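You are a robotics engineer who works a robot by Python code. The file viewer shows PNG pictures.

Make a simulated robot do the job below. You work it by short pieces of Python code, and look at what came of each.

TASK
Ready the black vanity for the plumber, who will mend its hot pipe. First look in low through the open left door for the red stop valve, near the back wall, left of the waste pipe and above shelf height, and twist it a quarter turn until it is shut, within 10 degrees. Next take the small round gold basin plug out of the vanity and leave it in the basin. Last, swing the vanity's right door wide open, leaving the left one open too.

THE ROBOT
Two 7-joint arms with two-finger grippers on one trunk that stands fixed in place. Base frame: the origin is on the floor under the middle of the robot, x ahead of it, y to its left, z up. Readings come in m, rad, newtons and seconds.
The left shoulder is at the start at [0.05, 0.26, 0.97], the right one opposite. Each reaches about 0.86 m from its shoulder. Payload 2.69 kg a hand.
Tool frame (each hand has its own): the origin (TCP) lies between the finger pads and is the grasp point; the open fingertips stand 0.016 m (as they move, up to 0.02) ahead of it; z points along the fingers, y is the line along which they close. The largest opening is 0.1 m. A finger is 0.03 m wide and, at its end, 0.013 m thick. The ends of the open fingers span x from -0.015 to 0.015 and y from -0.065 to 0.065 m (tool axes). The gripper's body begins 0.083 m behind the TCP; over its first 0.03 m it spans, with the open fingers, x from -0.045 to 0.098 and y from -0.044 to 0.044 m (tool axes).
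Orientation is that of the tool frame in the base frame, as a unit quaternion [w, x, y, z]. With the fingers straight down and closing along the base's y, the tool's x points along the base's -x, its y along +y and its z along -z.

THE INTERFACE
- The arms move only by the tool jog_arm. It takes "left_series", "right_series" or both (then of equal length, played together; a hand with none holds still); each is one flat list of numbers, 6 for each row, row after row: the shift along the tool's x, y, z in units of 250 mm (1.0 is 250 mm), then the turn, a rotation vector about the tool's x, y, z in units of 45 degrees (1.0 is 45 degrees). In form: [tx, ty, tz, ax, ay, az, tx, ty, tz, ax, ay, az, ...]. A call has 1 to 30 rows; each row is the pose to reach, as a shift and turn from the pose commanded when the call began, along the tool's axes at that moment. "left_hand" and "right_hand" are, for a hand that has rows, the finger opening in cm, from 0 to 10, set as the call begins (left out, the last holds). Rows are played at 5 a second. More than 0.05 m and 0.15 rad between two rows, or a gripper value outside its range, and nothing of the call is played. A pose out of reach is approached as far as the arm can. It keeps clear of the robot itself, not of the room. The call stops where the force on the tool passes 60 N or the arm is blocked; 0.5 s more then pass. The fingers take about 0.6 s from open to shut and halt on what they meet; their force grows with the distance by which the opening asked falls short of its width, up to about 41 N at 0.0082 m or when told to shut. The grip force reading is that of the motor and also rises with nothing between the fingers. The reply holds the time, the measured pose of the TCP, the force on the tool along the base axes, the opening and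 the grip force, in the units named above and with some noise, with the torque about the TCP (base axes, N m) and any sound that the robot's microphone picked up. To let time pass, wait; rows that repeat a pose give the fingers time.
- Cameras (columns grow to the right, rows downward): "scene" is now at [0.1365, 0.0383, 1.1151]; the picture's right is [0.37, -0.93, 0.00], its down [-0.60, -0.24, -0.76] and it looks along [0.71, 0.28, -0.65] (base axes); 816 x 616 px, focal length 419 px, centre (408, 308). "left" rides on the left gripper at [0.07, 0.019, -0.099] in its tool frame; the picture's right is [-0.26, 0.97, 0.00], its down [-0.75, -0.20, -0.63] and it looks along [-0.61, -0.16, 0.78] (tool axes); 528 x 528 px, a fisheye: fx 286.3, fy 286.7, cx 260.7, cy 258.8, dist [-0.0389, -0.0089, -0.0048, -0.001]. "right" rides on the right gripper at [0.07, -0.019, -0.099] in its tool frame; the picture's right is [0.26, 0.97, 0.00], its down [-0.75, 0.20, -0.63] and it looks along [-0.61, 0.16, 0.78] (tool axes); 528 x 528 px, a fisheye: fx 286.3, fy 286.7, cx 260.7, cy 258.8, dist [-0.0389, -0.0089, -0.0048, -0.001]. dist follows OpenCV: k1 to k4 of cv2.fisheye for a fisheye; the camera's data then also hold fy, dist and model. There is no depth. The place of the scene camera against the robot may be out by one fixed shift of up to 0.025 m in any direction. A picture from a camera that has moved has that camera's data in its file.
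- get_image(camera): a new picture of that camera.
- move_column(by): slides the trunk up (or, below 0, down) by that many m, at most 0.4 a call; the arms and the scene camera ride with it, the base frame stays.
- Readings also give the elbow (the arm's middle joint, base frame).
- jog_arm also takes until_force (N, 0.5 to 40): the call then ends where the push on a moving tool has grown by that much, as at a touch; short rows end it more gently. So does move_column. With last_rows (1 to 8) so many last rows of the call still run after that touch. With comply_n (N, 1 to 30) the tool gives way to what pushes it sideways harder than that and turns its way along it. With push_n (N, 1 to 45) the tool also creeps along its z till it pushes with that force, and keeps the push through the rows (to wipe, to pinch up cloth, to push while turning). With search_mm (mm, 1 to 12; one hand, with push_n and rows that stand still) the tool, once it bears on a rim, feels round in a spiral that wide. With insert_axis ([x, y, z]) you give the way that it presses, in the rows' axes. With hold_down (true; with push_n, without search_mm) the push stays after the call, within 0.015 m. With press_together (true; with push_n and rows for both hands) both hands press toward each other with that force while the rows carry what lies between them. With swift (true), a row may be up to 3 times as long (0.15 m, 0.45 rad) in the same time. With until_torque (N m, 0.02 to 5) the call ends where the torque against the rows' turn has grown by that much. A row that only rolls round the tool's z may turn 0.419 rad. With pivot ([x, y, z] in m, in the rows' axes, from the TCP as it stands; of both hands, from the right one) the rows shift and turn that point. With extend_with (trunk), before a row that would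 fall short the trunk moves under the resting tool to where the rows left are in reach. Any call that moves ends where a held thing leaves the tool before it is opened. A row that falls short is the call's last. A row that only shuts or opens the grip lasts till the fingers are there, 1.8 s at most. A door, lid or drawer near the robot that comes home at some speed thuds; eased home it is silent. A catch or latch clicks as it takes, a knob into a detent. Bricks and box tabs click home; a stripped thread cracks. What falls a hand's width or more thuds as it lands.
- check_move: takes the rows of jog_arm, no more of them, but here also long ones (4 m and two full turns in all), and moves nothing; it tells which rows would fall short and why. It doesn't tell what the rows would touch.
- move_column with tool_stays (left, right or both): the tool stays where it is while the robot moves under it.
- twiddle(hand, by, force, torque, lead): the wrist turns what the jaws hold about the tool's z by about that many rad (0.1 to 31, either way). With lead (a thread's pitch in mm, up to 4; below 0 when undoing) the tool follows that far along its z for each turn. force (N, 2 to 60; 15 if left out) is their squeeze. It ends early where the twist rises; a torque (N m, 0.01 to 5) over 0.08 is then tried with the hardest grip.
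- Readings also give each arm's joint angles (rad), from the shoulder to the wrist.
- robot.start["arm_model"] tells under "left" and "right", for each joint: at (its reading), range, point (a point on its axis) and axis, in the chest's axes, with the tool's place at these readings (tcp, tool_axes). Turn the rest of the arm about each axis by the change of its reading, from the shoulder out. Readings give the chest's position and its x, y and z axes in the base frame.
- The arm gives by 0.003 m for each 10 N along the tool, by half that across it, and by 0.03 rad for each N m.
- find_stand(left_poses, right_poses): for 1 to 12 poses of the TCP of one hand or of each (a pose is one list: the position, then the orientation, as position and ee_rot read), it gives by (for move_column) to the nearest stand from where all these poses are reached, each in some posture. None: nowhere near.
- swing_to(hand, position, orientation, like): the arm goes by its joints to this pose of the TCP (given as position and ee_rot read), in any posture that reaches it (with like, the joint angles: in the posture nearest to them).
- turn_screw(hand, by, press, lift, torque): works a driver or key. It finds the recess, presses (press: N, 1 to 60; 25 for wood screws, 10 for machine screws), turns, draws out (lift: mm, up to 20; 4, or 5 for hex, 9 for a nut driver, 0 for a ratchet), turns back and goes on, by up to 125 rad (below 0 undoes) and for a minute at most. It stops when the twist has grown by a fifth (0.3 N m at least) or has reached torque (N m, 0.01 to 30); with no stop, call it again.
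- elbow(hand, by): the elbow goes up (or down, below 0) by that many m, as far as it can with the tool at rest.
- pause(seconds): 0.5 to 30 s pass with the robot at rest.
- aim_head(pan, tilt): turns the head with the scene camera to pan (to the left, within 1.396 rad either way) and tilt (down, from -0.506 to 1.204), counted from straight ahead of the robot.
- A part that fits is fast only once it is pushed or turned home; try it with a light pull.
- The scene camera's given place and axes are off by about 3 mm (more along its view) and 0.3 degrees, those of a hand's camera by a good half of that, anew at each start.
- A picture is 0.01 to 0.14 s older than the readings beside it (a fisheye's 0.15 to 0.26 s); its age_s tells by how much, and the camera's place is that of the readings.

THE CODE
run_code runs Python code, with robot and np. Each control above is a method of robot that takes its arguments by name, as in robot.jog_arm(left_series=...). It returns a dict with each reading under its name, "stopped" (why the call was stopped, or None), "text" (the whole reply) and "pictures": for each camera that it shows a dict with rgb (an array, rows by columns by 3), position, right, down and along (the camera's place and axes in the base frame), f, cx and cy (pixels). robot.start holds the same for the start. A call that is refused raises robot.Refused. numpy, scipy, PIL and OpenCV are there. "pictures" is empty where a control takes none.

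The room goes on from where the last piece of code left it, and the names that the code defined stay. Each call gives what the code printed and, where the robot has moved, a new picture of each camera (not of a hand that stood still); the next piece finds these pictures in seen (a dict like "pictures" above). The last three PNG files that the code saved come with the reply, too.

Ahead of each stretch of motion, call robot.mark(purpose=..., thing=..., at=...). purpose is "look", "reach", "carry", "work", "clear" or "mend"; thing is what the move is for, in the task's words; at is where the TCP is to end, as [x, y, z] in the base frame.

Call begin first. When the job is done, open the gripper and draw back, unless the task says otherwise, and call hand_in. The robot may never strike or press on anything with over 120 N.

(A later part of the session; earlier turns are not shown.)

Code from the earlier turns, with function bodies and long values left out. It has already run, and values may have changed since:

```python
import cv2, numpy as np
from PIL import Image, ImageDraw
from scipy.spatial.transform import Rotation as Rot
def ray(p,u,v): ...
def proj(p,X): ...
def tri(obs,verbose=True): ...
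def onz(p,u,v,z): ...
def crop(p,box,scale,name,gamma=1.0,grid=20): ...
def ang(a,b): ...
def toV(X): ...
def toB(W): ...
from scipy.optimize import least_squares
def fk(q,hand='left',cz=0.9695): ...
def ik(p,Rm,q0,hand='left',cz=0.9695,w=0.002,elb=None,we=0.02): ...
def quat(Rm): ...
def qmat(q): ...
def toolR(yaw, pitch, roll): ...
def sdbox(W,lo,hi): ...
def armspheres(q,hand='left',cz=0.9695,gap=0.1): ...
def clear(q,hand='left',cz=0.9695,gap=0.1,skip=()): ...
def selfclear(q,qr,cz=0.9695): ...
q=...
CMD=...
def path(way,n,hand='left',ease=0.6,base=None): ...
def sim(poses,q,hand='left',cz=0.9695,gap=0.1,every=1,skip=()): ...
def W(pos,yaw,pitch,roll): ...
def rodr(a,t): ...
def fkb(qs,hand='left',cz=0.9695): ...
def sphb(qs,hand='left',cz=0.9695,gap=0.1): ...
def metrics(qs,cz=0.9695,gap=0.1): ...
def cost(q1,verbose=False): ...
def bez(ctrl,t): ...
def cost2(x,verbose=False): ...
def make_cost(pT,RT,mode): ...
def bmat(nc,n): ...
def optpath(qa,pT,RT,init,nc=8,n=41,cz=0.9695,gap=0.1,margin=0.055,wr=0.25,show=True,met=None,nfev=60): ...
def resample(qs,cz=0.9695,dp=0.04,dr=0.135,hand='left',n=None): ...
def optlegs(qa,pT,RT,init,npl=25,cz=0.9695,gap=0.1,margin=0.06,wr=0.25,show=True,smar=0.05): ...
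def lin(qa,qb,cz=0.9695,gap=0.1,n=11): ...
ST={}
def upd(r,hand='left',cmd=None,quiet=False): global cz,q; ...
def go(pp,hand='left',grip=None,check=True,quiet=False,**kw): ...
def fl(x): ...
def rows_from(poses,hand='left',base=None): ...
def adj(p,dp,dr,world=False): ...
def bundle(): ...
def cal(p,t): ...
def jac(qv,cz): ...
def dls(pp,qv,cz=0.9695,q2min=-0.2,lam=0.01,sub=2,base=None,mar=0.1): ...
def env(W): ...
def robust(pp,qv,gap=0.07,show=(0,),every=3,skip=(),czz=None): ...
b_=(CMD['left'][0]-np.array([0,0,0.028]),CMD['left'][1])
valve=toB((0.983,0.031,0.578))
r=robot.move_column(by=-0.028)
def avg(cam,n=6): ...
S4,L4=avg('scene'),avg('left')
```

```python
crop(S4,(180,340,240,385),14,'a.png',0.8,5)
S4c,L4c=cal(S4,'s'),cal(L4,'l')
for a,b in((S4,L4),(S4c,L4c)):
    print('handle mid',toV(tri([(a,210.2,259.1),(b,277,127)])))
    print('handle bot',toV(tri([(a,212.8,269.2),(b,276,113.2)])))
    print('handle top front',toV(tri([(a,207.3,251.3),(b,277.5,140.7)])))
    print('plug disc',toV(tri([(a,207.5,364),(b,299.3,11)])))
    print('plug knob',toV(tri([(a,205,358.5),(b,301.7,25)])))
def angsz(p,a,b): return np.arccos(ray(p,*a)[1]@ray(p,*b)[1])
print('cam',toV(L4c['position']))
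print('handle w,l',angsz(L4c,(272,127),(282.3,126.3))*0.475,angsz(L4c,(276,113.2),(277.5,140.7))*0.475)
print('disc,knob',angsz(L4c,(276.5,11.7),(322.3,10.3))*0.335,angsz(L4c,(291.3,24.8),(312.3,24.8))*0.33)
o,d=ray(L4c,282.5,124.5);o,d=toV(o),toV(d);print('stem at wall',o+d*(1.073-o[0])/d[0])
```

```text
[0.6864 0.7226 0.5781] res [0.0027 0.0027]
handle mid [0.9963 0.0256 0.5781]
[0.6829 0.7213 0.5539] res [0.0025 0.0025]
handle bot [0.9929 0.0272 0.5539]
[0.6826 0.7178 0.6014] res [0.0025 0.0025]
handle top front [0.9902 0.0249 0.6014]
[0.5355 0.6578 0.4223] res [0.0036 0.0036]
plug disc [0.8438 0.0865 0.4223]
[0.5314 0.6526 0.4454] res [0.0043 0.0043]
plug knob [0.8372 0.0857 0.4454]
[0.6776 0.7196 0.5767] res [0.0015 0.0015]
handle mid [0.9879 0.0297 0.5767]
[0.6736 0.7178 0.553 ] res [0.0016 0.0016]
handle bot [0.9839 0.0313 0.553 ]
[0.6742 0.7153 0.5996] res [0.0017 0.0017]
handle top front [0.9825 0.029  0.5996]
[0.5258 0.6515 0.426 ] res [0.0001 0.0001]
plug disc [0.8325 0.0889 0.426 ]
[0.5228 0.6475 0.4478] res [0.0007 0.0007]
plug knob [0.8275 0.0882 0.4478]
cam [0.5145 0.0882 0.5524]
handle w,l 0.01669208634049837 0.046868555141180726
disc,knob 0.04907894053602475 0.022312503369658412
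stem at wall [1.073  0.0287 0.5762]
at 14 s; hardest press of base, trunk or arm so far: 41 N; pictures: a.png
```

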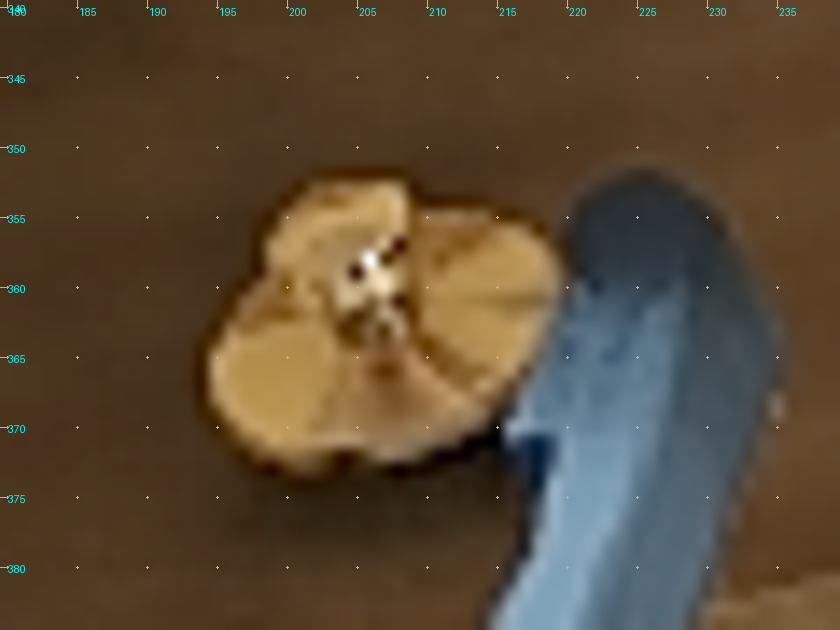

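```python
VC=np.array([0.9875,0.030,0.5765])
def vpose(yaw,pit,roll,back,ahead=0.011):
    Rm=toolR(yaw,pit,roll); return (toB(VC)-Rm[:,2]*(ahead+back),Rm)
for yaw,pit in((-9,12),(-10,15),(-7,12)):
    pa=path([W((0.66,0.04,0.607),-9,1,3),W((0.80,0.035,0.603),-10,0,0),vpose(yaw,pit-5,0,0.05)],12)
    pb=path([vpose(yaw,pit,0,0.0)],5,base=pa[-1])
    pc=[vpose(yaw,pit,a,0.0) for a in np.arange(8,97,8)]
    print(yaw,pit,toV(pb[-1][0])); robust(pa+pb+pc,q,every=2,gap=0.04)
    print(robot.check_move(left_series=rows_from(pa+pb+pc))['text'])
```

```text
-9 12 [0.9769 0.0317 0.5788]
set 0 end [ 0.85  0.58 -0.43  0.2   1.11  0.25 -1.97] err 0.0111 [(0.034, 'counter', 28, 'fore'), (0.052, 'ldoor', 0, 'upper'), (0.07, 'shelf', 11, 'cam')]
     0 [-0.42  0.02  0.32  2.04  2.23  0.4  -1.98] elb [0.144 0.241 0.634] ldoor 0.052
     2 [-0.28 -0.09  0.42  1.9   1.9   0.21 -1.91] elb [0.151 0.186 0.621] ldoor 0.094
     4 [-0.13 -0.    0.45  1.74  1.91  0.18 -1.88] elb [0.207 0.173 0.612] ldoor 0.092
     6 [ 0.09  0.1   0.53  1.46  1.87  0.07 -1.83] elb [0.282 0.147 0.617] ldoor 0.117
     8 [ 0.31  0.17  0.63  1.18  1.81 -0.03 -1.86] elb [0.347 0.117 0.639] ldoor 0.129
     10 [ 0.48  0.25  0.68  0.92  1.79 -0.08 -1.93] elb [0.398 0.102 0.668] ldoor 0.135
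     12 [ 0.58  0.28  0.75  0.78  1.79 -0.11 -2.02] elb [0.423 0.091 0.688] ldoor 0.139
     14 [ 0.73  0.33  0.89  0.56  1.82 -0.16 -2.24] elb [0.457 0.082 0.722] ldoor 0.145
     16 [ 0.91  0.44  1.2   0.23  1.95 -0.24 -2.76] elb [0.496 0.094 0.769] ldoor 0.146
     18 [ 0.92  0.4   1.33  0.29  1.67 -0.25 -2.89] elb [0.492 0.085 0.766] ldoor 0.148
     20 [ 0.87  0.36  1.17  0.4   1.57 -0.22 -2.89] elb [0.481 0.077 0.754] ldoor 0.149
     22 [ 0.8   0.37  0.92  0.47  1.57 -0.15 -2.89] elb [0.472 0.083 0.74 ] ldoor 0.146
     24 [ 0.74  0.4   0.66  0.52  1.57 -0.07 -2.89] elb [0.468 0.097 0.731] ldoor 0.141
     26 [ 0.84  0.59 -0.42  0.22  1.15  0.24 -1.73] elb [0.5   0.118 0.77 ] ldoor 0.135
     28 [ 0.85  0.58 -0.43  0.2   1.11  0.25 -1.97] elb [0.501 0.115 0.772] ldoor 0.137
set 1 end [ 0.85  0.58 -0.43  0.2   1.11  0.25 -1.97] err 0.0111 [(0.034, 'counter', 28, 'fore'), (0.052, 'ldoor', 0, 'upper'), (0.07, 'shelf', 11, 'cam')]
set 2 end [ 0.85  0.59 -0.41  0.21  1.11  0.24 -1.98] err 0.0111 [(0.035, 'counter', 28, 'fore'), (0.052, 'ldoor', 0, 'upper'), (0.07, 'shelf', 11, 'cam')]
set 3 end [ 0.85  0.59 -0.42  0.21  1.12  0.24 -1.99] err 0.0277 [(0.035, 'counter', 17, 'fore'), (0.052, 'ldoor', 0, 'upper'), (0.07, 'shelf', 11, 'cam')]
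set 4 end [ 0.74  0.57 -0.12  0.39  1.26  0.17 -2.38] err 0.0111 [(0.043, 'counter', 18, 'fore'), (0.052, 'ldoor', 0, 'upper'), (0.07, 'shelf', 11, 'cam')]
rows 29 max step [0.042 0.14  0.14 ]
every row is in reach
-10 15 [0.977  0.0318 0.5793]
set 0 end [ 0.79  0.6  -0.23  0.33  1.29  0.13 -2.31] err 0.0044 [(0.04, 'counter', 28, 'fore'), (0.052, 'ldoor', 0, 'upper'), (0.071, 'pipe', 16, 'finger')]
     0 [-0.42  0.02  0.32  2.04  2.23  0.4  -1.98] elb [0.144 0.241 0.634] ldoor 0.052
     2 [-0.28 -0.09  0.42  1.9   1.9   0.21 -1.91] elb [0.151 0.186 0.621] ldoor 0.094
     4 [-0.13 -0.    0.45  1.74  1.91  0.18 -1.88] elb [0.207 0.173 0.612] ldoor 0.092
     6 [ 0.09  0.1   0.53  1.46  1.87  0.07 -1.83] elb [0.282 0.147 0.617] ldoor 0.117
     8 [ 0.25  0.26  0.48  1.19  1.92  0.07 -1.81] elb [0.353 0.149 0.64 ] ldoor 0.116
     10 [ 0.37  0.45  0.28  0.96  2.12  0.14 -1.81] elb [0.411 0.166 0.673] ldoor 0.099
     12 [ 0.46  0.5   0.22  0.82  2.17  0.13 -1.82] elb [0.435 0.16  0.692] ldoor 0.105
     14 [ 0.61  0.49  0.27  0.61  2.07  0.05 -1.84] elb [0.461 0.133 0.717] ldoor 0.125
     16 [ 0.83  0.44  0.77  0.34  1.92 -0.12 -2.28] elb [0.488 0.097 0.756] ldoor 0.143
     18 [ 0.84  0.44  0.81  0.34  1.86 -0.12 -2.54] elb [0.488 0.095 0.757] ldoor 0.144
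     20 [ 0.84  0.43  0.84  0.34  1.81 -0.13 -2.81] elb [0.488 0.094 0.757] ldoor 0.144
     22 [ 0.84  0.41  0.9   0.38  1.57 -0.14 -2.9 ] elb [0.484 0.09  0.753] ldoor 0.145
     24 [ 0.78  0.44  0.65  0.43  1.57 -0.08 -2.9 ] elb [0.48  0.1   0.744] ldoor 0.141
     26 [ 0.74  0.48  0.38  0.44  1.57 -0.01 -2.9 ] elb [0.48  0.114 0.741] ldoor 0.135
     28 [ 0.79  0.6  -0.23  0.33  1.29  0.13 -2.31] elb [0.496 0.129 0.761] ldoor 0.128
set 1 end [ 0.79  0.6  -0.23  0.33  1.29  0.13 -2.31] err 0.0044 [(0.04, 'counter', 28, 'fore'), (0.052, 'ldoor', 0, 'upper'), (0.071, 'pipe', 16, 'finger')]
set 2 end [ 0.75  0.58 -0.07  0.39  1.37  0.1  -2.54] err 0.0044 [(0.044, 'counter', 20, 'fore'), (0.052, 'ldoor', 0, 'upper'), (0.072, 'pipe', 16, 'finger')]
set 3 end [ 0.79  0.6  -0.22  0.33  1.29  0.13 -2.32] err 0.009 [(0.04, 'counter', 27, 'fore'), (0.052, 'ldoor', 0, 'upper'), (0.071, 'pipe', 16, 'finger')]
set 4 end [ 0.73  0.52  0.22  0.43  1.4   0.03 -2.84] err 0.0044 [(0.052, 'ldoor', 0, 'upper'), (0.053, 'counter', 20, 'fore'), (0.072, 'pipe', 16, 'finger')]
rows 29 max step [0.042 0.14  0.14 ]
every row is in reach
-7 12 [0.9768 0.0313 0.5788]
set 0 end [ 0.86  0.56 -0.29  0.19  1.1   0.25 -2.08] err 0.0113 [(0.034, 'counter', 26, 'fore'), (0.052, 'ldoor', 0, 'upper'), (0.069, 'pipe', 16, 'finger')]
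     0 [-0.42  0.02  0.32  2.04  2.23  0.4  -1.98] elb [0.144 0.242 0.634] ldoor 0.052
     2 [-0.29 -0.09  0.42  1.9   1.9   0.21 -1.91] elb [0.151 0.186 0.621] ldoor 0.094
     4 [-0.13 -0.    0.45  1.74  1.91  0.18 -1.89] elb [0.207 0.173 0.612] ldoor 0.092
     6 [ 0.09  0.1   0.53  1.46  1.88  0.07 -1.83] elb [0.282 0.148 0.617] ldoor 0.117
     8 [ 0.32  0.15  0.65  1.18  1.8  -0.03 -1.87] elb [0.345 0.11  0.639] ldoor 0.131
     10 [ 0.52  0.2   0.76  0.92  1.77 -0.09 -2.  ] elb [0.397 0.085 0.67 ] ldoor 0.14
     12 [ 0.63  0.23  0.87  0.77  1.78 -0.12 -2.14] elb [0.423 0.073 0.693] ldoor 0.145
     14 [ 0.77  0.29  1.01  0.56  1.81 -0.17 -2.37] elb [0.457 0.068 0.727] ldoor 0.149
     16 [ 0.93  0.42  1.35  0.23  1.92 -0.25 -2.89] elb [0.496 0.087 0.771] ldoor 0.148
     18 [ 0.94  0.36  1.43  0.35  1.57 -0.25 -2.89] elb [0.488 0.071 0.765] ldoor 0.152
     20 [ 0.87  0.34  1.17  0.45  1.57 -0.18 -2.89] elb [0.477 0.069 0.751] ldoor 0.151
     22 [ 0.8   0.35  0.92  0.5   1.57 -0.11 -2.89] elb [0.469 0.078 0.737] ldoor 0.147
     24 [ 0.73  0.39  0.64  0.53  1.59 -0.02 -2.89] elb [0.467 0.095 0.729] ldoor 0.142
     26 [ 0.86  0.56 -0.31  0.19  1.12  0.25 -1.81] elb [0.5   0.109 0.772] ldoor 0.14
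     28 [ 0.86  0.56 -0.29  0.19  1.1   0.25 -2.08] elb [0.5   0.109 0.772] ldoor 0.14
set 1 end [ 0.86  0.56 -0.29  0.19  1.1   0.25 -2.08] err 0.0113 [(0.034, 'counter', 26, 'fore'), (0.052, 'ldoor', 0, 'upper'), (0.069, 'pipe', 16, 'finger')]
set 2 end [ 0.87  0.56 -0.3   0.18  1.08  0.26 -2.06] err 0.0113 [(0.032, 'counter', 28, 'fore'), (0.052, 'ldoor', 0, 'upper'), (0.069, 'pipe', 16, 'finger')]
set 3 end [ 0.85  0.56 -0.28  0.2   1.11  0.25 -2.11] err 0.0287 [(0.033, 'counter', 16, 'fore'), (0.052, 'ldoor', 0, 'upper'), (0.066, 'pipe', 20, 'finger')]
set 4 end [ 0.79  0.55 -0.11  0.31  1.18  0.21 -2.32] err 0.0114 [(0.042, 'counter', 17, 'fore'), (0.052, 'ldoor', 0, 'upper'), (0.069, 'pipe', 16, 'finger')]
rows 29 max step [0.042 0.14  0.14 ]
every row is in reach
at 14 s; hardest press of base, trunk or arm so far: 41 N; pictures: scene
```

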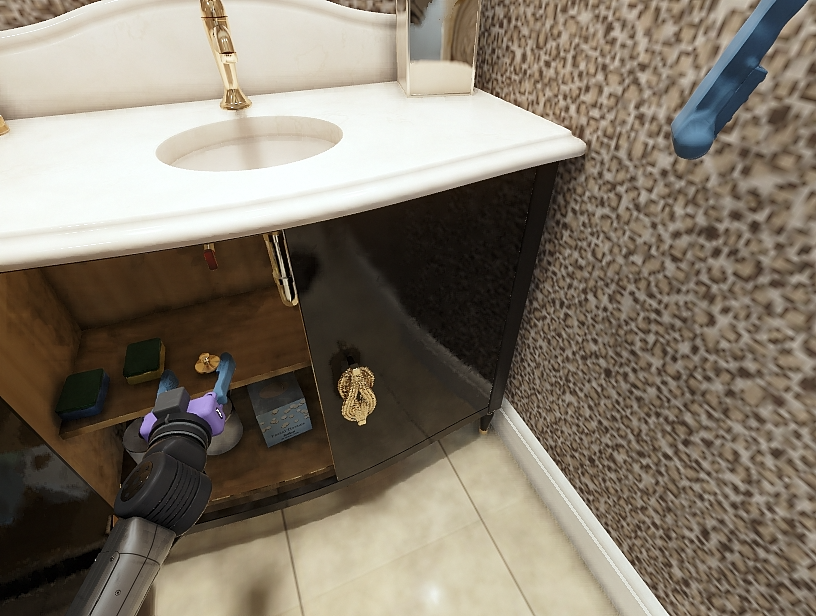

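```python
pre=vpose(-9,14,0,0.07)
def ikq5(p,Rm,seed,q5,czz=None):
    czz=czz or cz
    def f(x):
        P,Q,_=fk(x,'left',czz); return np.r_[P-p,0.3*Rot.from_matrix(Q@Rm.T).as_rotvec(),0.05*(x[4]-q5)]
    s=least_squares(f,seed); return s.x,np.linalg.norm(s.fun)
for q5 in(0.0,-0.3,0.3):
    qpre,e=ikq5(*pre,np.array([0.45,0.2,0.5,0.9,0,-0.1,0.]),q5); print(qpre,e,toV(fk(qpre,cz=cz)[2][3]))
qpre,e=ikq5(*pre,np.array([0.45,0.2,0.5,0.9,0,-0.1,0.]),0.0)
for t in np.linspace(0,1,11):
    qq=q+t*(qpre-q);P,Q,pts=fk(qq,cz=cz); print(np.round(qq,2),np.round(toV(P),3),np.round(toV(pts[3]),3),clear(qq,cz=cz,gap=0.07))
pb=path([vpose(-9,14,0,0.0)],5,base=pre); pc=[vpose(-9,14,a,0.0) for a in np.arange(8,97,8)]
robust(pb+pc,qpre,gap=0.03,every=2)
```

```text
[ 0.4212  0.3055  0.5526  1.06   -0.     -0.2482  0.0198] 6.7711014760815675e-12 [0.3975 0.1247 0.6645]
[ 0.3576  0.4309  0.333   1.0601 -0.3    -0.2706  0.5776] 2.290419608786117e-15 [0.4068 0.1642 0.6702]
[ 0.5091  0.1962  0.773   1.06    0.3    -0.2702 -0.5377] 1.6529382216852023e-15 [0.3938 0.0843 0.6686]
[-0.46  0.05  0.31  2.08  2.33  0.46 -1.98] [0.621 0.063 0.609] [0.145 0.257 0.638] [(0.039, 'ldoor', 'fore'), (0.088, 'wallL', 'upper')]
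[-0.37  0.08  0.34  1.98  2.09  0.39 -1.78] [0.655 0.06  0.621] [0.17  0.243 0.629] [(0.034, 'ldoor', 'upper'), (0.102, 'wallL', 'upper')]
[-0.28  0.1   0.36  1.87  1.86  0.32 -1.58] [0.685 0.053 0.632] [0.196 0.23  0.622] [(0.037, 'ldoor', 'upper'), (0.106, 'rdoor', 'finger')]
[-0.19  0.13  0.38  1.77  1.63  0.25 -1.38] [0.715 0.043 0.639] [0.223 0.216 0.618] [(0.049, 'ldoor', 'upper'), (0.101, 'bowl', 'finger')]
[-0.11  0.15  0.41  1.67  1.4   0.17 -1.18] [0.744 0.032 0.641] [0.249 0.202 0.617] [(0.063, 'ldoor', 'upper'), (0.086, 'bowl', 'finger')]
[-0.02  0.18  0.43  1.57  1.16  0.1  -0.98] [0.773 0.023 0.639] [0.275 0.188 0.618] [(0.063, 'pipe', 'finger'), (0.077, 'ldoor', 'upper')]
[ 0.07  0.2   0.46  1.47  0.93  0.03 -0.78] [0.802 0.017 0.634] [0.301 0.174 0.623] [(0.046, 'pipe', 'finger'), (0.079, 'bowl', 'finger')]
[ 0.16  0.23  0.48  1.37  0.7  -0.04 -0.58] [0.832 0.015 0.625] [0.326 0.16  0.629] [(0.041, 'pipe', 'finger'), (0.086, 'bowl', 'finger')]
[ 0.25  0.26  0.5   1.26  0.47 -0.11 -0.38] [0.86  0.019 0.615] [0.351 0.148 0.639] [(0.044, 'pipe', 'finger'), (0.091, 'bowl', 'body')]
[ 0.33  0.28  0.53  1.16  0.23 -0.18 -0.18] [0.886 0.028 0.605] [0.375 0.136 0.651] [(0.053, 'pipe', 'finger'), (0.087, 'bowl', 'body')]
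[ 0.42  0.31  0.55  1.06  0.   -0.25  0.02] [0.91  0.042 0.596] [0.397 0.125 0.665] [(0.067, 'pipe', 'finger'), (0.085, 'bowl', 'body')]
set 0 end [ 0.83  0.46  0.66  0.31 -0.64  0.12 -1.28] err 0.0002 [(0.044, 'counter', 16, 'fore'), (0.071, 'pipe', 4, 'finger'), (0.08, 'shelf', 4, 'cam')]
     0 [ 0.45  0.32  0.54  1.    0.   -0.22  0.02] elb [0.407 0.123 0.671] ldoor 0.128
     2 [ 0.6   0.4   0.49  0.71  0.01 -0.09  0.01] elb [0.447 0.116 0.704] ldoor 0.132
     4 [0.8  0.49 0.4  0.31 0.01 0.1  0.01] elb [0.489 0.108 0.756] ldoor 0.139
     6 [ 0.81  0.49  0.44  0.31 -0.1   0.1  -0.2 ] elb [0.49  0.107 0.756] ldoor 0.139
     8 [ 0.81  0.48  0.48  0.31 -0.21  0.1  -0.41] elb [0.489 0.105 0.756] ldoor 0.14
     10 [ 0.81  0.47  0.52  0.31 -0.32  0.1  -0.62] elb [0.489 0.104 0.756] ldoor 0.14
     12 [ 0.82  0.47  0.57  0.31 -0.43  0.11 -0.84] elb [0.489 0.103 0.757] ldoor 0.141
     14 [ 0.82  0.46  0.61  0.31 -0.54  0.11 -1.06] elb [0.489 0.101 0.757] ldoor 0.142
     16 [ 0.83  0.46  0.66  0.31 -0.64  0.12 -1.28] elb [0.489 0.1   0.757] ldoor 0.142
set 1 end [ 0.83  0.46  0.66  0.31 -0.64  0.12 -1.28] err 0.0002 [(0.044, 'counter', 16, 'fore'), (0.071, 'pipe', 4, 'finger'), (0.08, 'shelf', 4, 'cam')]
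set 2 end [ 0.83  0.46  0.66  0.31 -0.65  0.11 -1.27] err 0.0002 [(0.045, 'counter', 5, 'fore'), (0.071, 'pipe', 4, 'finger'), (0.08, 'shelf', 4, 'cam')]
set 3 end [ 0.83  0.46  0.66  0.31 -0.64  0.12 -1.29] err 0.0001 [(0.044, 'counter', 16, 'fore'), (0.071, 'pipe', 4, 'finger'), (0.08, 'shelf', 4, 'cam')]
set 4 end [ 0.82  0.45  0.65  0.33 -0.66  0.11 -1.24] err 0.0006 [(0.045, 'counter', 5, 'fore'), (0.071, 'pipe', 4, 'finger'), (0.08, 'shelf', 4, 'cam')]
at 14 s; hardest press of base, trunk or arm so far: 41 N; pictures: none, as the robot has not moved
```

```python
qpre,e=ikq5(*pre,qpre,0.12)
for uv in[(260,403),(260,413),(260,422)]:
    o,d=ray(L4c,*uv);o,d=toV(o),toV(d);print(uv,[np.round(o+d*(z-o[2])/d[2],3) for z in(0.79,0.81,0.83)])
robot.mark(purpose='reach',thing='red stop valve',at=fl(vpose(-9,14,0,0)[0]))
r=robot.swing_to(hand='left',position=fl(pre[0]),orientation=quat(pre[1]),like=fl(qpre)); upd(r,cmd=pre)
```

```text
(260, 403) [array([0.655, 0.035, 0.79 ]), array([0.667, 0.031, 0.81 ]), array([0.679, 0.026, 0.83 ])]
(260, 413) [array([0.644, 0.037, 0.79 ]), array([0.655, 0.033, 0.81 ]), array([0.666, 0.028, 0.83 ])]
(260, 422) [array([0.634, 0.039, 0.79 ]), array([0.644, 0.035, 0.81 ]), array([0.654, 0.031, 0.83 ])]
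time_s: 17.8
left_position: [0.6131, 0.6735, 0.5965]
left_ee_rot: [0.586, -0.244, 0.75, 0.189]
left_wrist_force: [0.6, -0.5, 0.5]
left_wrist_torque: [-0.03, -0.01, 0.01]
left_finger_gap: 0.07
left_grip_force: 0.1
left_joint angles: [0.45, 0.267, 0.628, 1.058, 0.122, -0.253, -0.19]
left_elbow: [0.2016, 0.3596, 0.6661]
right_position: [0.3699, -0.0629, 1.0305]
right_ee_rot: [0.0, 0.0, 1.0, 0.0]
right_wrist_force: [-0.3, 0.0, 0.2]
right_wrist_torque: [0.02, 0.01, 0.01]
right_finger_gap: 0.1
right_grip_force: 0.1
right_joint angles: [2.274, 0.37, -1.522, 1.621, -0.883, 1.812, -1.787]
right_elbow: [0.2899, -0.3582, 1.1466]
trunk travel left (down, up): [0.0, 0.323]
chest position: [-0.001, -0.0004, 0.9414]
chest axes: [[1.0, 0.0, 0.0], [0.0, 1.0, 0.0], [0.0, 0.0, 1.0]]
head pan, tilt: [0.379, 0.705]
hardest press of base, trunk or arm so far: 41 N
stops so far: 1
TCP(V) [0.9098 0.0427 0.5965] z [ 0.9579 -0.1535 -0.2426] x [-0.24    0.0359 -0.9701] elbow(V) [0.3968 0.1117 0.6661]
at 18 s; hardest press of base, trunk or arm so far: 41 N; pictures: scene, left
```

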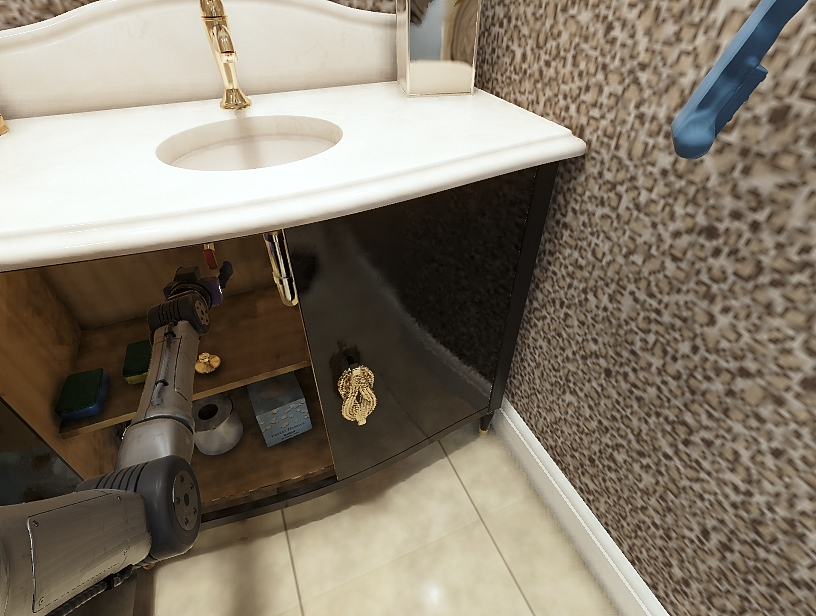

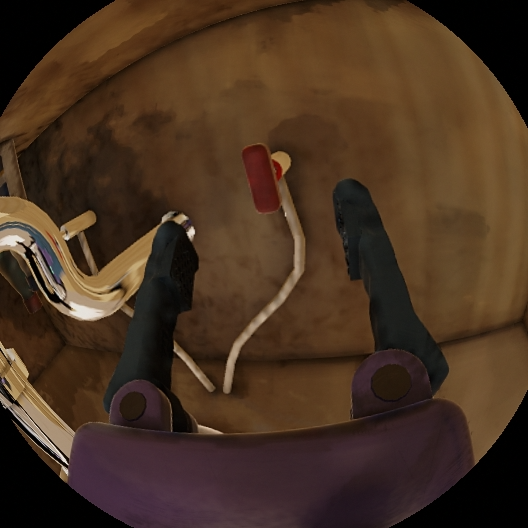

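```python
L5=avg('left'); L5c=cal(L5,'l'); S5=avg('scene')
crop(L5,(220,130,320,230),10,'a.png',0.7,10)
def redmask(p,box):
    x0,y0,x1,y1=box; a=cv2.resize(p['rgb'][y0:y1,x0:x1].astype(np.float32),None,fx=4,fy=4,interpolation=cv2.INTER_CUBIC)
    m=((a[...,1]/(a[...,0]+1)<0.56)&(a[...,2]/(a[...,1]+1)>0.62)).astype(np.uint8)
    n,lab,st,ce=cv2.connectedComponentsWithStats(m); k=1+np.argmax(st[1:,4]); m=(lab==k).astype(np.uint8)
    c=max(cv2.findContours(m,cv2.RETR_EXTERNAL,cv2.CHAIN_APPROX_NONE)[0],key=len)[:,0].astype(float)
    return (c+0.5)/4-0.5+[x0,y0]
def onU(p,u,v,U):
    o,d=ray(p,u,v);o,d=toV(o),toV(d); return o+d*(U-o[0])/d[0]
def rectify(p,U,name,c=(0.03,0.5765),half=0.04,n=400,gamma=0.7):
    vs=c[0]+half-np.arange(n)*2*half/n; zs=c[1]+half-np.arange(n)*2*half/n
    g=np.array([[proj(p,toB((U,v,z))) for v in vs[::10]] for z in zs[::10]]).astype(np.float32)
    from scipy.ndimage import map_coordinates
    ii,jj=np.meshgrid(np.arange(n)/10,np.arange(n)/10,indexing='ij')
    mx=map_coordinates(g[...,0],[ii,jj],order=1,mode='nearest');my=map_coordinates(g[...,1],[ii,jj],order=1,mode='nearest')
    im=cv2.remap(p['rgb'],mx,my,cv2.INTER_CUBIC); im=((im/255.)**gamma*255).astype(np.uint8)
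    im[n//2,::4]=(0,255,255); im[::4,n//2]=(0,255,255); return im
rowsI=[np.hstack([rectify(p,U,None) for p in(L5c,L4c,S4c)]) for U in(0.975,0.983,0.991)]
Image.fromarray(np.vstack(rowsI)).save('b.png')
print(toV(L5c['position']))
```

```text
[0.8012 0.0765 0.5509]
at 18 s; hardest press of base, trunk or arm so far: 41 N; pictures: a.png, b.png
```

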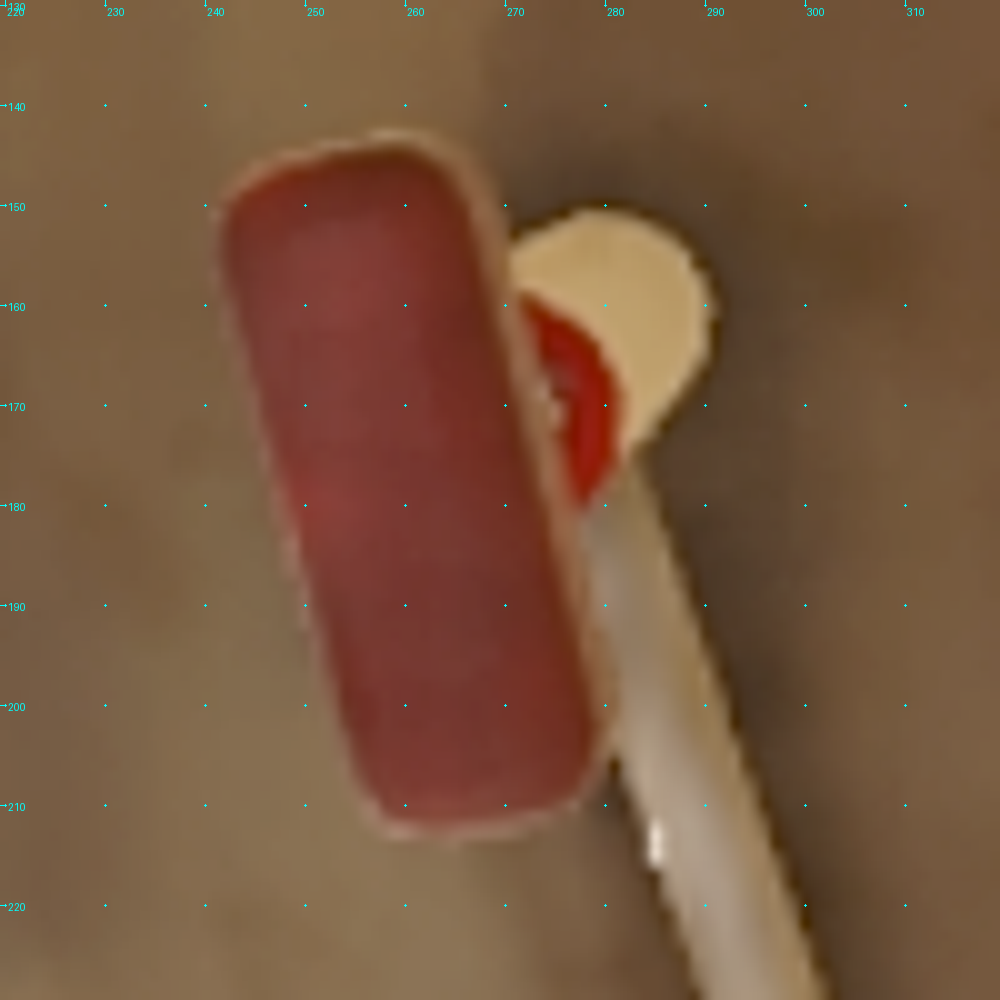

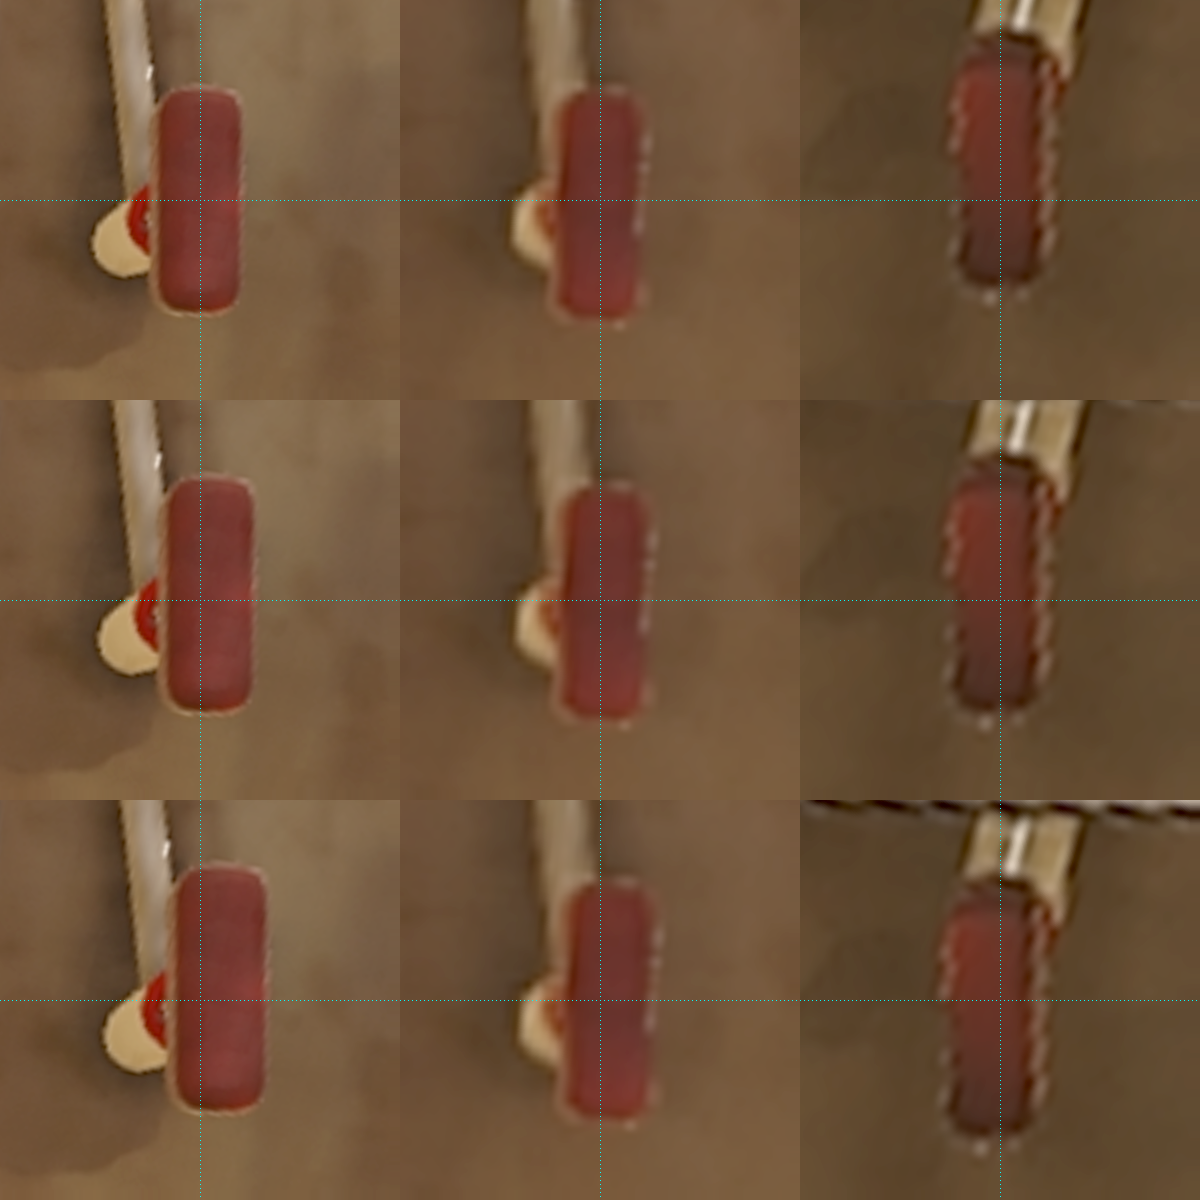

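```python
VC=np.array([0.985,0.0288,0.5773])
gp=vpose(-8,15,0,0.0,ahead=0.008); print(toV(gp[0]))
pb=path([gp],7,ease=0.8)
pc=[vpose(-8,15,a,0.0,ahead=0.008) for a in np.arange(8,101,8)]
robust(pb+pc,q,gap=0.035,every=6)
print(robot.check_move(left_series=rows_from(pb+pc))['text'])
robot.mark(purpose='reach',thing='red stop valve',at=fl(gp[0]))
r=go(pb,grip=3.5)
```

```text
[0.9773 0.0299 0.5794]
set 0 end [ 0.83  0.44  0.67  0.33 -0.6   0.08 -1.34] err 0.0001 [(0.044, 'counter', 18, 'fore'), (0.068, 'pipe', 6, 'finger'), (0.079, 'bowl', 18, 'fore')]
     0 [ 0.47  0.27  0.63  1.03  0.12 -0.24 -0.19] elb [0.4   0.109 0.668] ldoor 0.133
     6 [ 0.81  0.47  0.46  0.33  0.15  0.07 -0.18] elb [0.489 0.103 0.755] ldoor 0.14
     12 [ 0.82  0.46  0.56  0.33 -0.23  0.07 -0.75] elb [0.488 0.1   0.755] ldoor 0.142
     18 [ 0.83  0.44  0.67  0.33 -0.6   0.08 -1.34] elb [0.488 0.096 0.756] ldoor 0.144
set 1 end [ 0.83  0.44  0.67  0.33 -0.6   0.08 -1.34] err 0.0001 [(0.044, 'counter', 18, 'fore'), (0.068, 'pipe', 6, 'finger'), (0.079, 'bowl', 18, 'fore')]
set 2 end [ 0.83  0.44  0.67  0.33 -0.6   0.08 -1.33] err 0.0002 [(0.044, 'counter', 7, 'fore'), (0.068, 'pipe', 6, 'finger'), (0.079, 'bowl', 18, 'fore')]
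set 3 end [ 0.83  0.44  0.68  0.33 -0.59  0.08 -1.35] err 0.0001 [(0.044, 'counter', 18, 'fore'), (0.068, 'pipe', 6, 'finger'), (0.079, 'bowl', 18, 'fore')]
set 4 end [ 0.83  0.44  0.66  0.34 -0.61  0.07 -1.31] err 0.0005 [(0.044, 'counter', 8, 'fore'), (0.068, 'pipe', 6, 'finger'), (0.079, 'bowl', 18, 'fore')]
rows 19 max step [0.015 0.14  0.14 ]
every row is in reach
rows 7 max step [0.015 0.005 0.005]
time_s: 19.6
left_position: [0.6692, 0.7136, 0.5794]
left_ee_rot: [0.578, -0.251, 0.751, 0.195]
left_wrist_force: [-0.4, -0.3, -1.0]
left_wrist_torque: [0.05, -0.02, -0.01]
left_finger_gap: 0.0347
left_grip_force: 0.0
left_joint angles: [0.819, 0.478, 0.449, 0.311, 0.143, 0.084, -0.176]
left_elbow: [0.2743, 0.4177, 0.7575]
right_position: [0.3699, -0.0631, 1.0305]
right_ee_rot: [0.0, 0.0, 1.0, 0.0]
right_wrist_force: [-0.7, 0.5, -0.5]
right_wrist_torque: [-0.03, -0.01, -0.02]
right_finger_gap: 0.1
right_grip_force: 0.0
right_joint angles: [2.274, 0.37, -1.522, 1.621, -0.885, 1.812, -1.787]
right_elbow: [0.2914, -0.3615, 1.1469]
left joints allow a turn about the tool's z of: [3.84, -3.84]
trunk travel left (down, up): [0.0, 0.323]
chest position: [-0.001, -0.0005, 0.9414]
chest axes: [[1.0, 0.0, 0.0001], [0.0, 1.0, 0.0001], [-0.0001, -0.0001, 1.0]]
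head pan, tilt: [0.379, 0.705]
hardest press of base, trunk or arm so far: 41 N
stops so far: 1
TCP(V) [0.9778 0.0314 0.5794] z [ 0.9578 -0.1325 -0.2551] x [-0.2523  0.0378 -0.9669] elbow(V) [0.4893 0.1014 0.7575]
at 20 s; hardest press of base, trunk or arm so far: 41 N; pictures: scene, left
```

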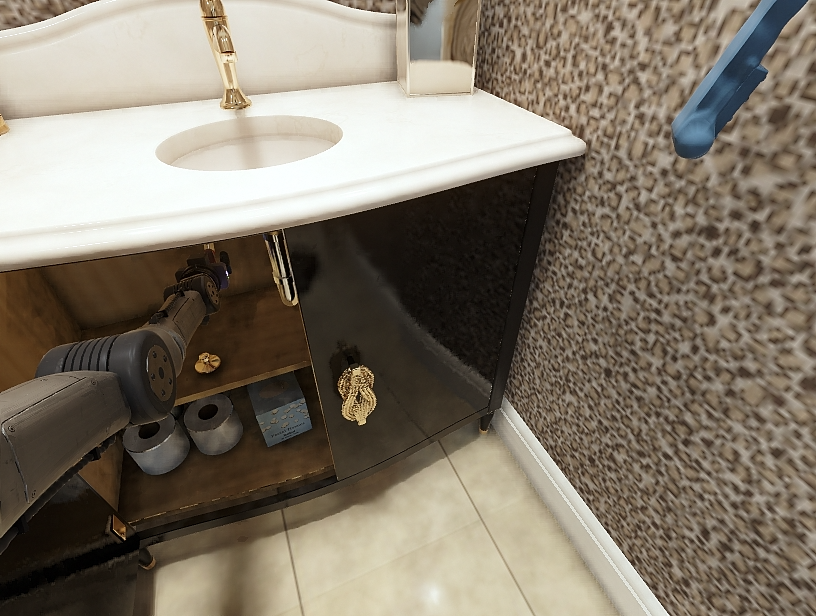

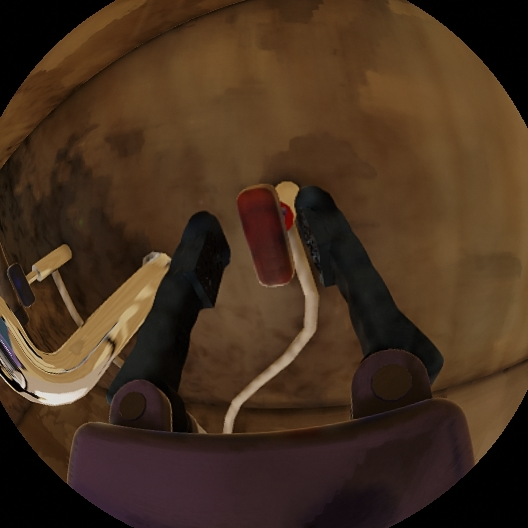

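```python
L6=avg('left'); L6c=cal(L6,'l')
rowsI=[np.hstack([rectify(p,U,None,c=VC[1:]) for p in(L6c,L5c,L4c)]) for U in(0.979,0.985,0.991)]
Image.fromarray(np.vstack(rowsI)).save('b.png')
pm,Rm=np.array(ST['left_position']),qmat(ST['left_ee_rot'])
im=crop(L6,(170,160,350,320),6,'a.png',0.6,20); dr=ImageDraw.Draw(im)
for y in(-0.0173,0.0173):
    for x in(-0.015,0,0.015):
        for z in(0,0.02):
            u,v=(proj(L6c,pm+Rm@np.array([x,y,z]))-[170,160]+.5)*6; dr.ellipse([u-3,v-3,u+3,v+3],fill=(255,255,0) if z else (0,255,0))
im.save('a.png')
```

```text
at 20 s; hardest press of base, trunk or arm so far: 41 N; pictures: b.png, a.png
```

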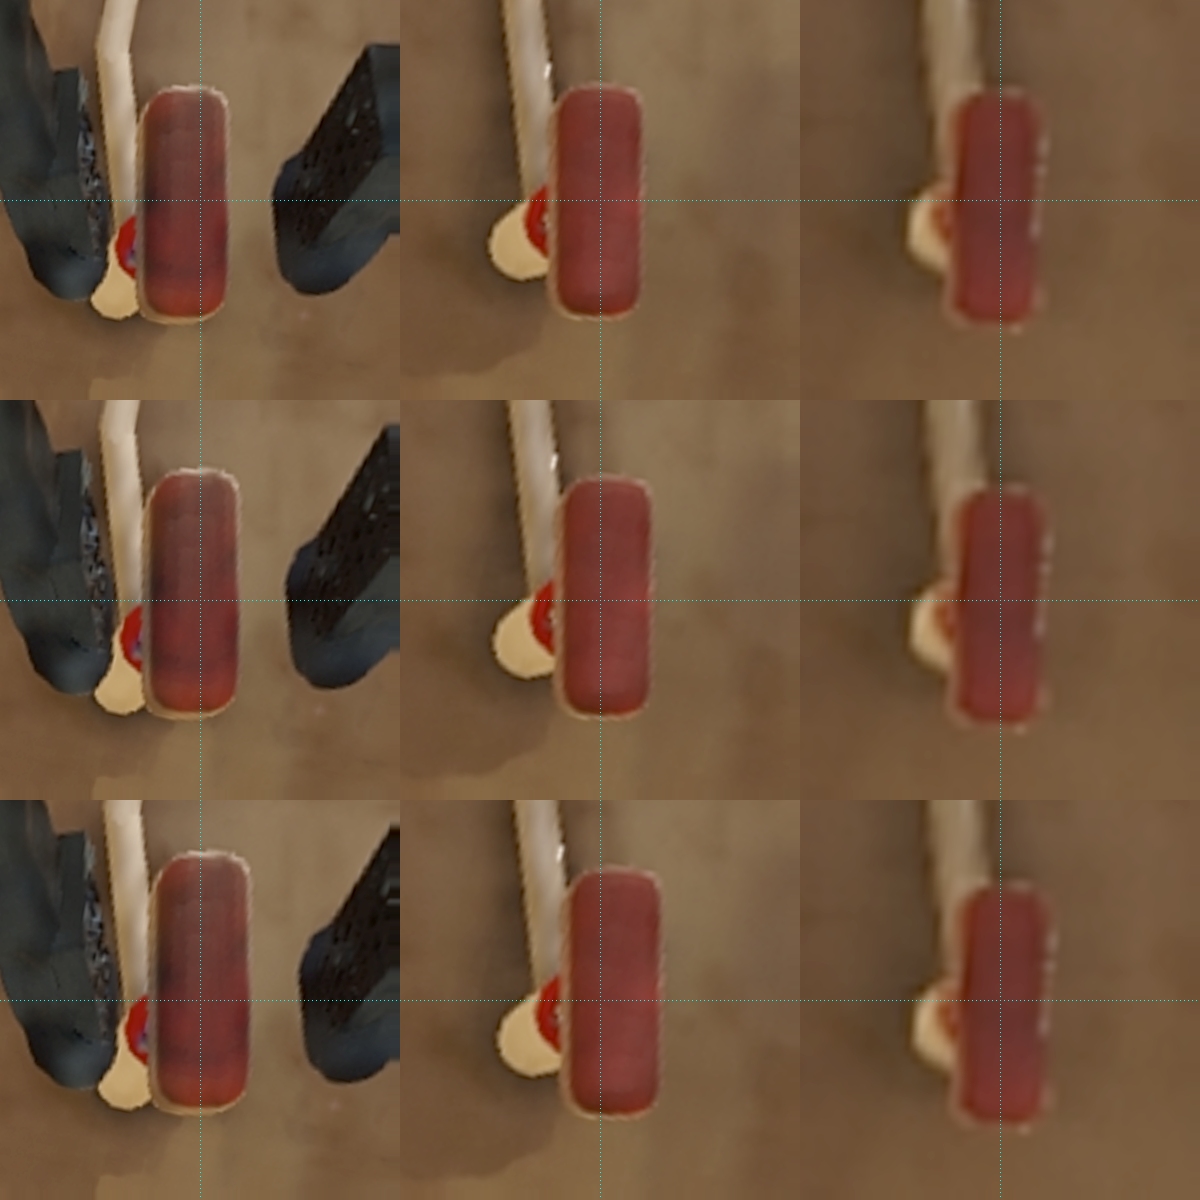

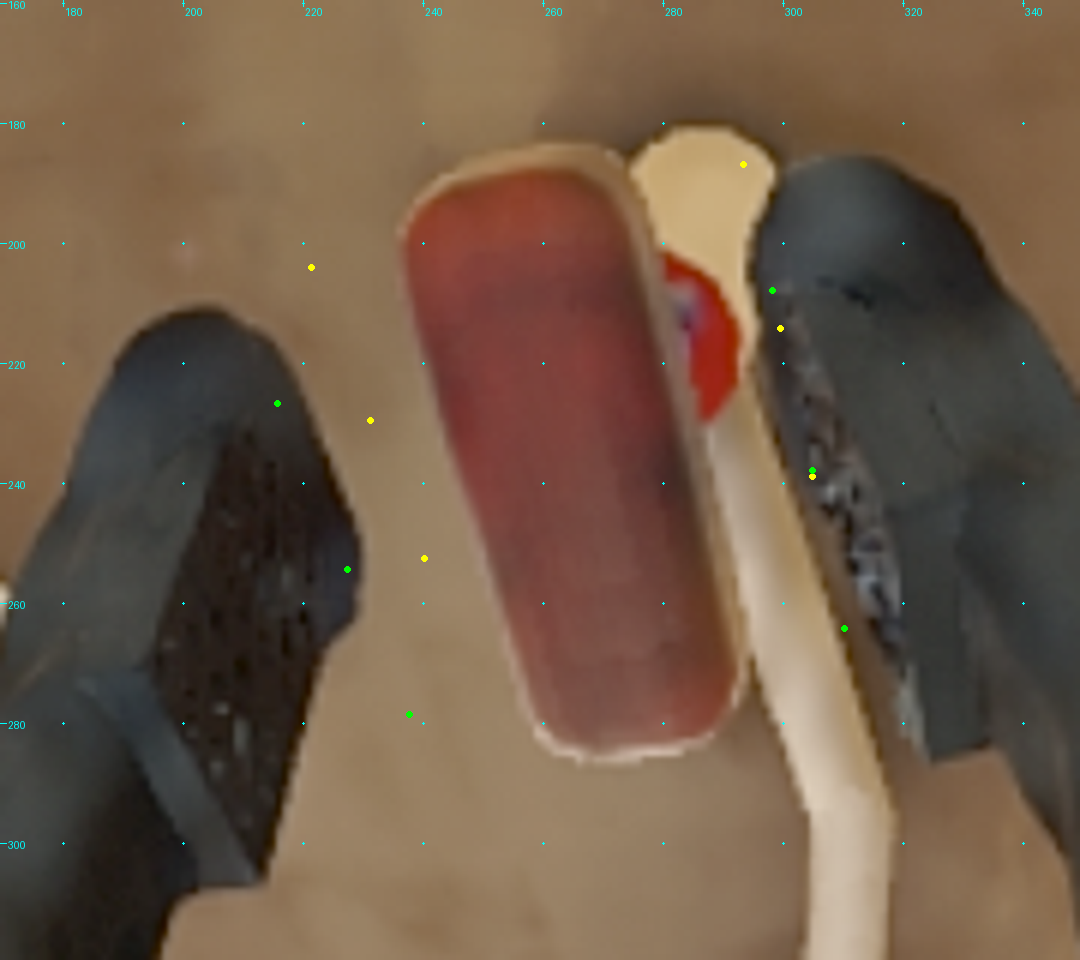

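```python
def brief(r):
    pm,Rm=np.array(r['left_position']),qmat(r['left_ee_rot'])
    keep=[l for l in r['text'].split('\n') if not l.startswith(('left_','right_','chest','head','trunk'))]
    print('V',toV(pm),'F(V)',toV(r['left_wrist_force']),'T(V)',toV(r['left_wrist_torque']),'gap',r['left_finger_gap'],'grip',r['left_grip_force'],'q',r['left_joint angles'],'elb',toV(r['left_elbow']),'y',toV(Rm[:,1]),keep)
robot.mark(purpose='work',thing='red stop valve',at=fl(gp[0]))
r=go([CMD['left']],grip=1.0,quiet=True); brief(r)
assert 0.011<r['left_finger_gap']<0.02
pc=[vpose(-8,15,a,0.0,ahead=0.008) for a in np.r_[3,8,np.arange(14,87,6),90]]
r=go(pc,quiet=True,until_torque=0.7); brief(r)
print('roll',np.degrees(Rot.from_matrix(gp[1].T@qmat(r['left_ee_rot'])).as_rotvec()))
```

```text
rows 1 max step [0 0 0]
V [0.9791 0.032  0.5795] F(V) [ 5.4447  2.6163 -0.2   ] T(V) [-0.0707 -0.0424 -0.02  ] gap 0.0183 grip 31.1 q [0.817, 0.482, 0.445, 0.312, 0.145, 0.084, -0.173] elb [0.4893 0.1014 0.7575] y [0.1378 0.9905 0.0027] ['time_s: 20.3', "left joints allow a turn about the tool's z of: [3.84, -3.84]", 'hardest press of base, trunk or arm so far: 41 N', 'stops so far: 1']
rows 16 max step [0.    0.105 0.105]
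V [0.9777 0.0361 0.5815] F(V) [7.9196 5.9397 0.    ] T(V) [-0.1697 -0.2404  0.4   ] gap 0.0193 grip 34.0 q [0.822, 0.429, 0.71, 0.367, -0.552, 0.072, -1.299] elb [0.4801 0.0934 0.7529] y [ 0.2486 -0.0239  0.9683] ['time_s: 23.8', "left joints allow a turn about the tool's z of: [2.269, -5.585]", 'hardest press of base, trunk or arm so far: 41 N', 'stops so far: 1']
roll [-1.2328  0.3813 89.3661]
at 24 s; hardest press of base, trunk or arm so far: 41 N; pictures: scene, left
```

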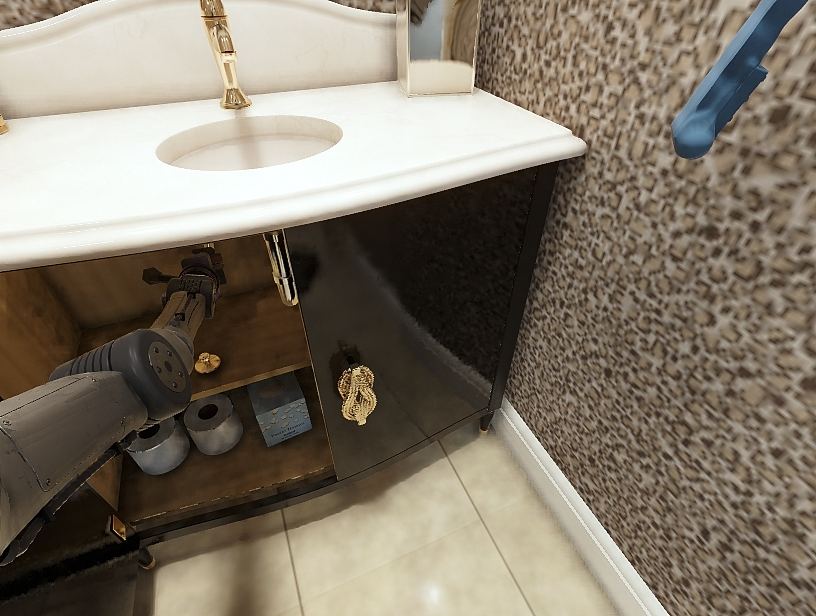

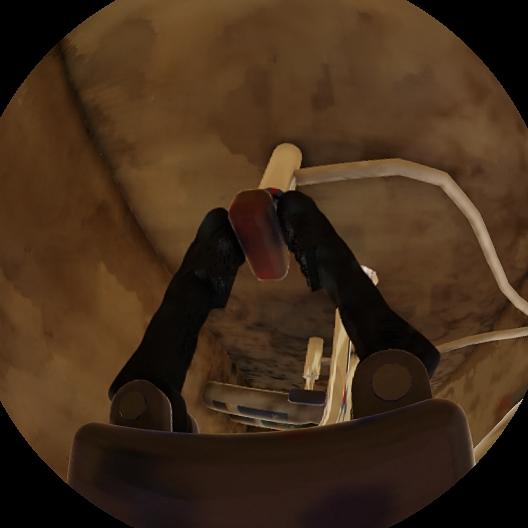

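```python
L7=avg('left'); L7c=cal(L7,'l')
Image.fromarray(rectify(L7c,0.982,None,c=VC[1:],n=800,gamma=0.55)).save('b.png')
```

```text
at 24 s; hardest press of base, trunk or arm so far: 41 N; pictures: b.png
```

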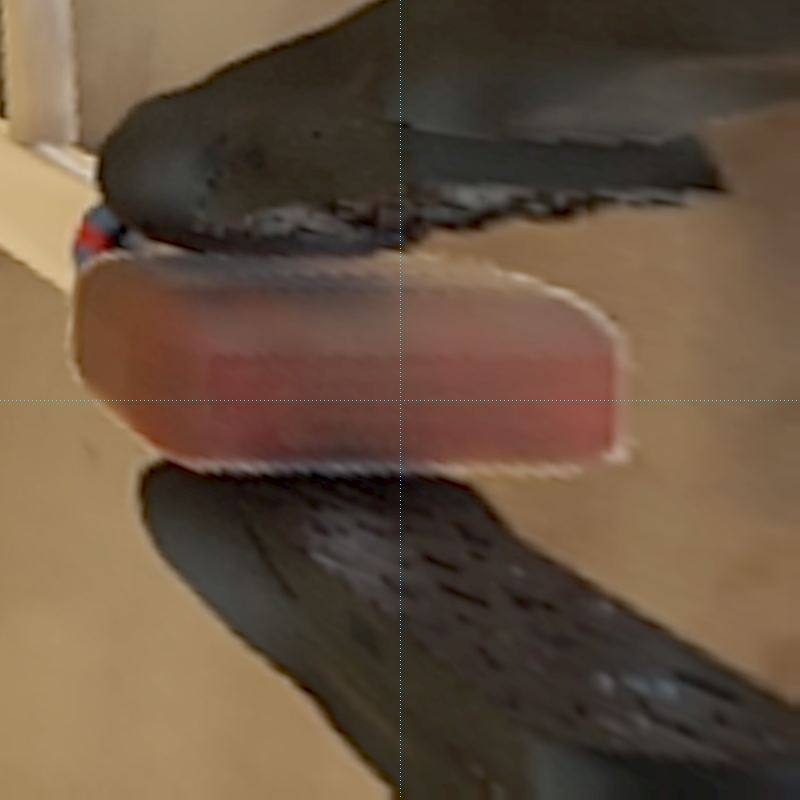

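```python
print(toV(CMD['left'][0]))
CMD['left']=pc[-1]   # the last call was not stopped, so this is still the commanded pose
robot.mark(purpose='work',thing='red stop valve',at=fl(gp[0]))
pd=[vpose(-8,15,a,0.0,ahead=0.008) for a in (91.5,93,94.5,96)]
r=go(pd,quiet=True,until_torque=0.25); brief(r)
if not r['stopped']: CMD['left']=pd[-1]
print(r['stopped'],'roll',np.degrees(Rot.from_matrix(gp[1].T@qmat(r['left_ee_rot'])).as_rotvec()))
L7=avg('left'); L7c=cal(L7,'l')
Image.fromarray(rectify(L7c,0.982,None,c=VC[1:],n=800,gamma=0.55)).save('b.png')
```

```text
[0.9777 0.0361 0.5815]
rows 4 max step [0.    0.026 0.026]
V [0.9776 0.036  0.5814] F(V) [ 0.7778  0.0707 -0.3   ] T(V) [-0.0141 -0.1273  0.09  ] gap 0.0193 grip 33.8 q [0.815, 0.442, 0.661, 0.36, -0.55, 0.079, -1.265] elb [0.4855 0.0997 0.7525] y [ 0.2394 -0.0421  0.97  ] ['time_s: 24.6', "left joints allow a turn about the tool's z of: [2.269, -5.585]", 'hardest press of base, trunk or arm so far: 41 N', 'stops so far: 1', 'stopped in row 3 (left hand): the torque grew by the amount asked; the commanded pose is now the measured one']
stopped in row 3 (left hand): the torque grew by the amount asked; the commanded pose is now the measured one roll [-1.0341 -0.4502 90.4762]
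at 25 s; hardest press of base, trunk or arm so far: 41 N; pictures: scene, b.png
```

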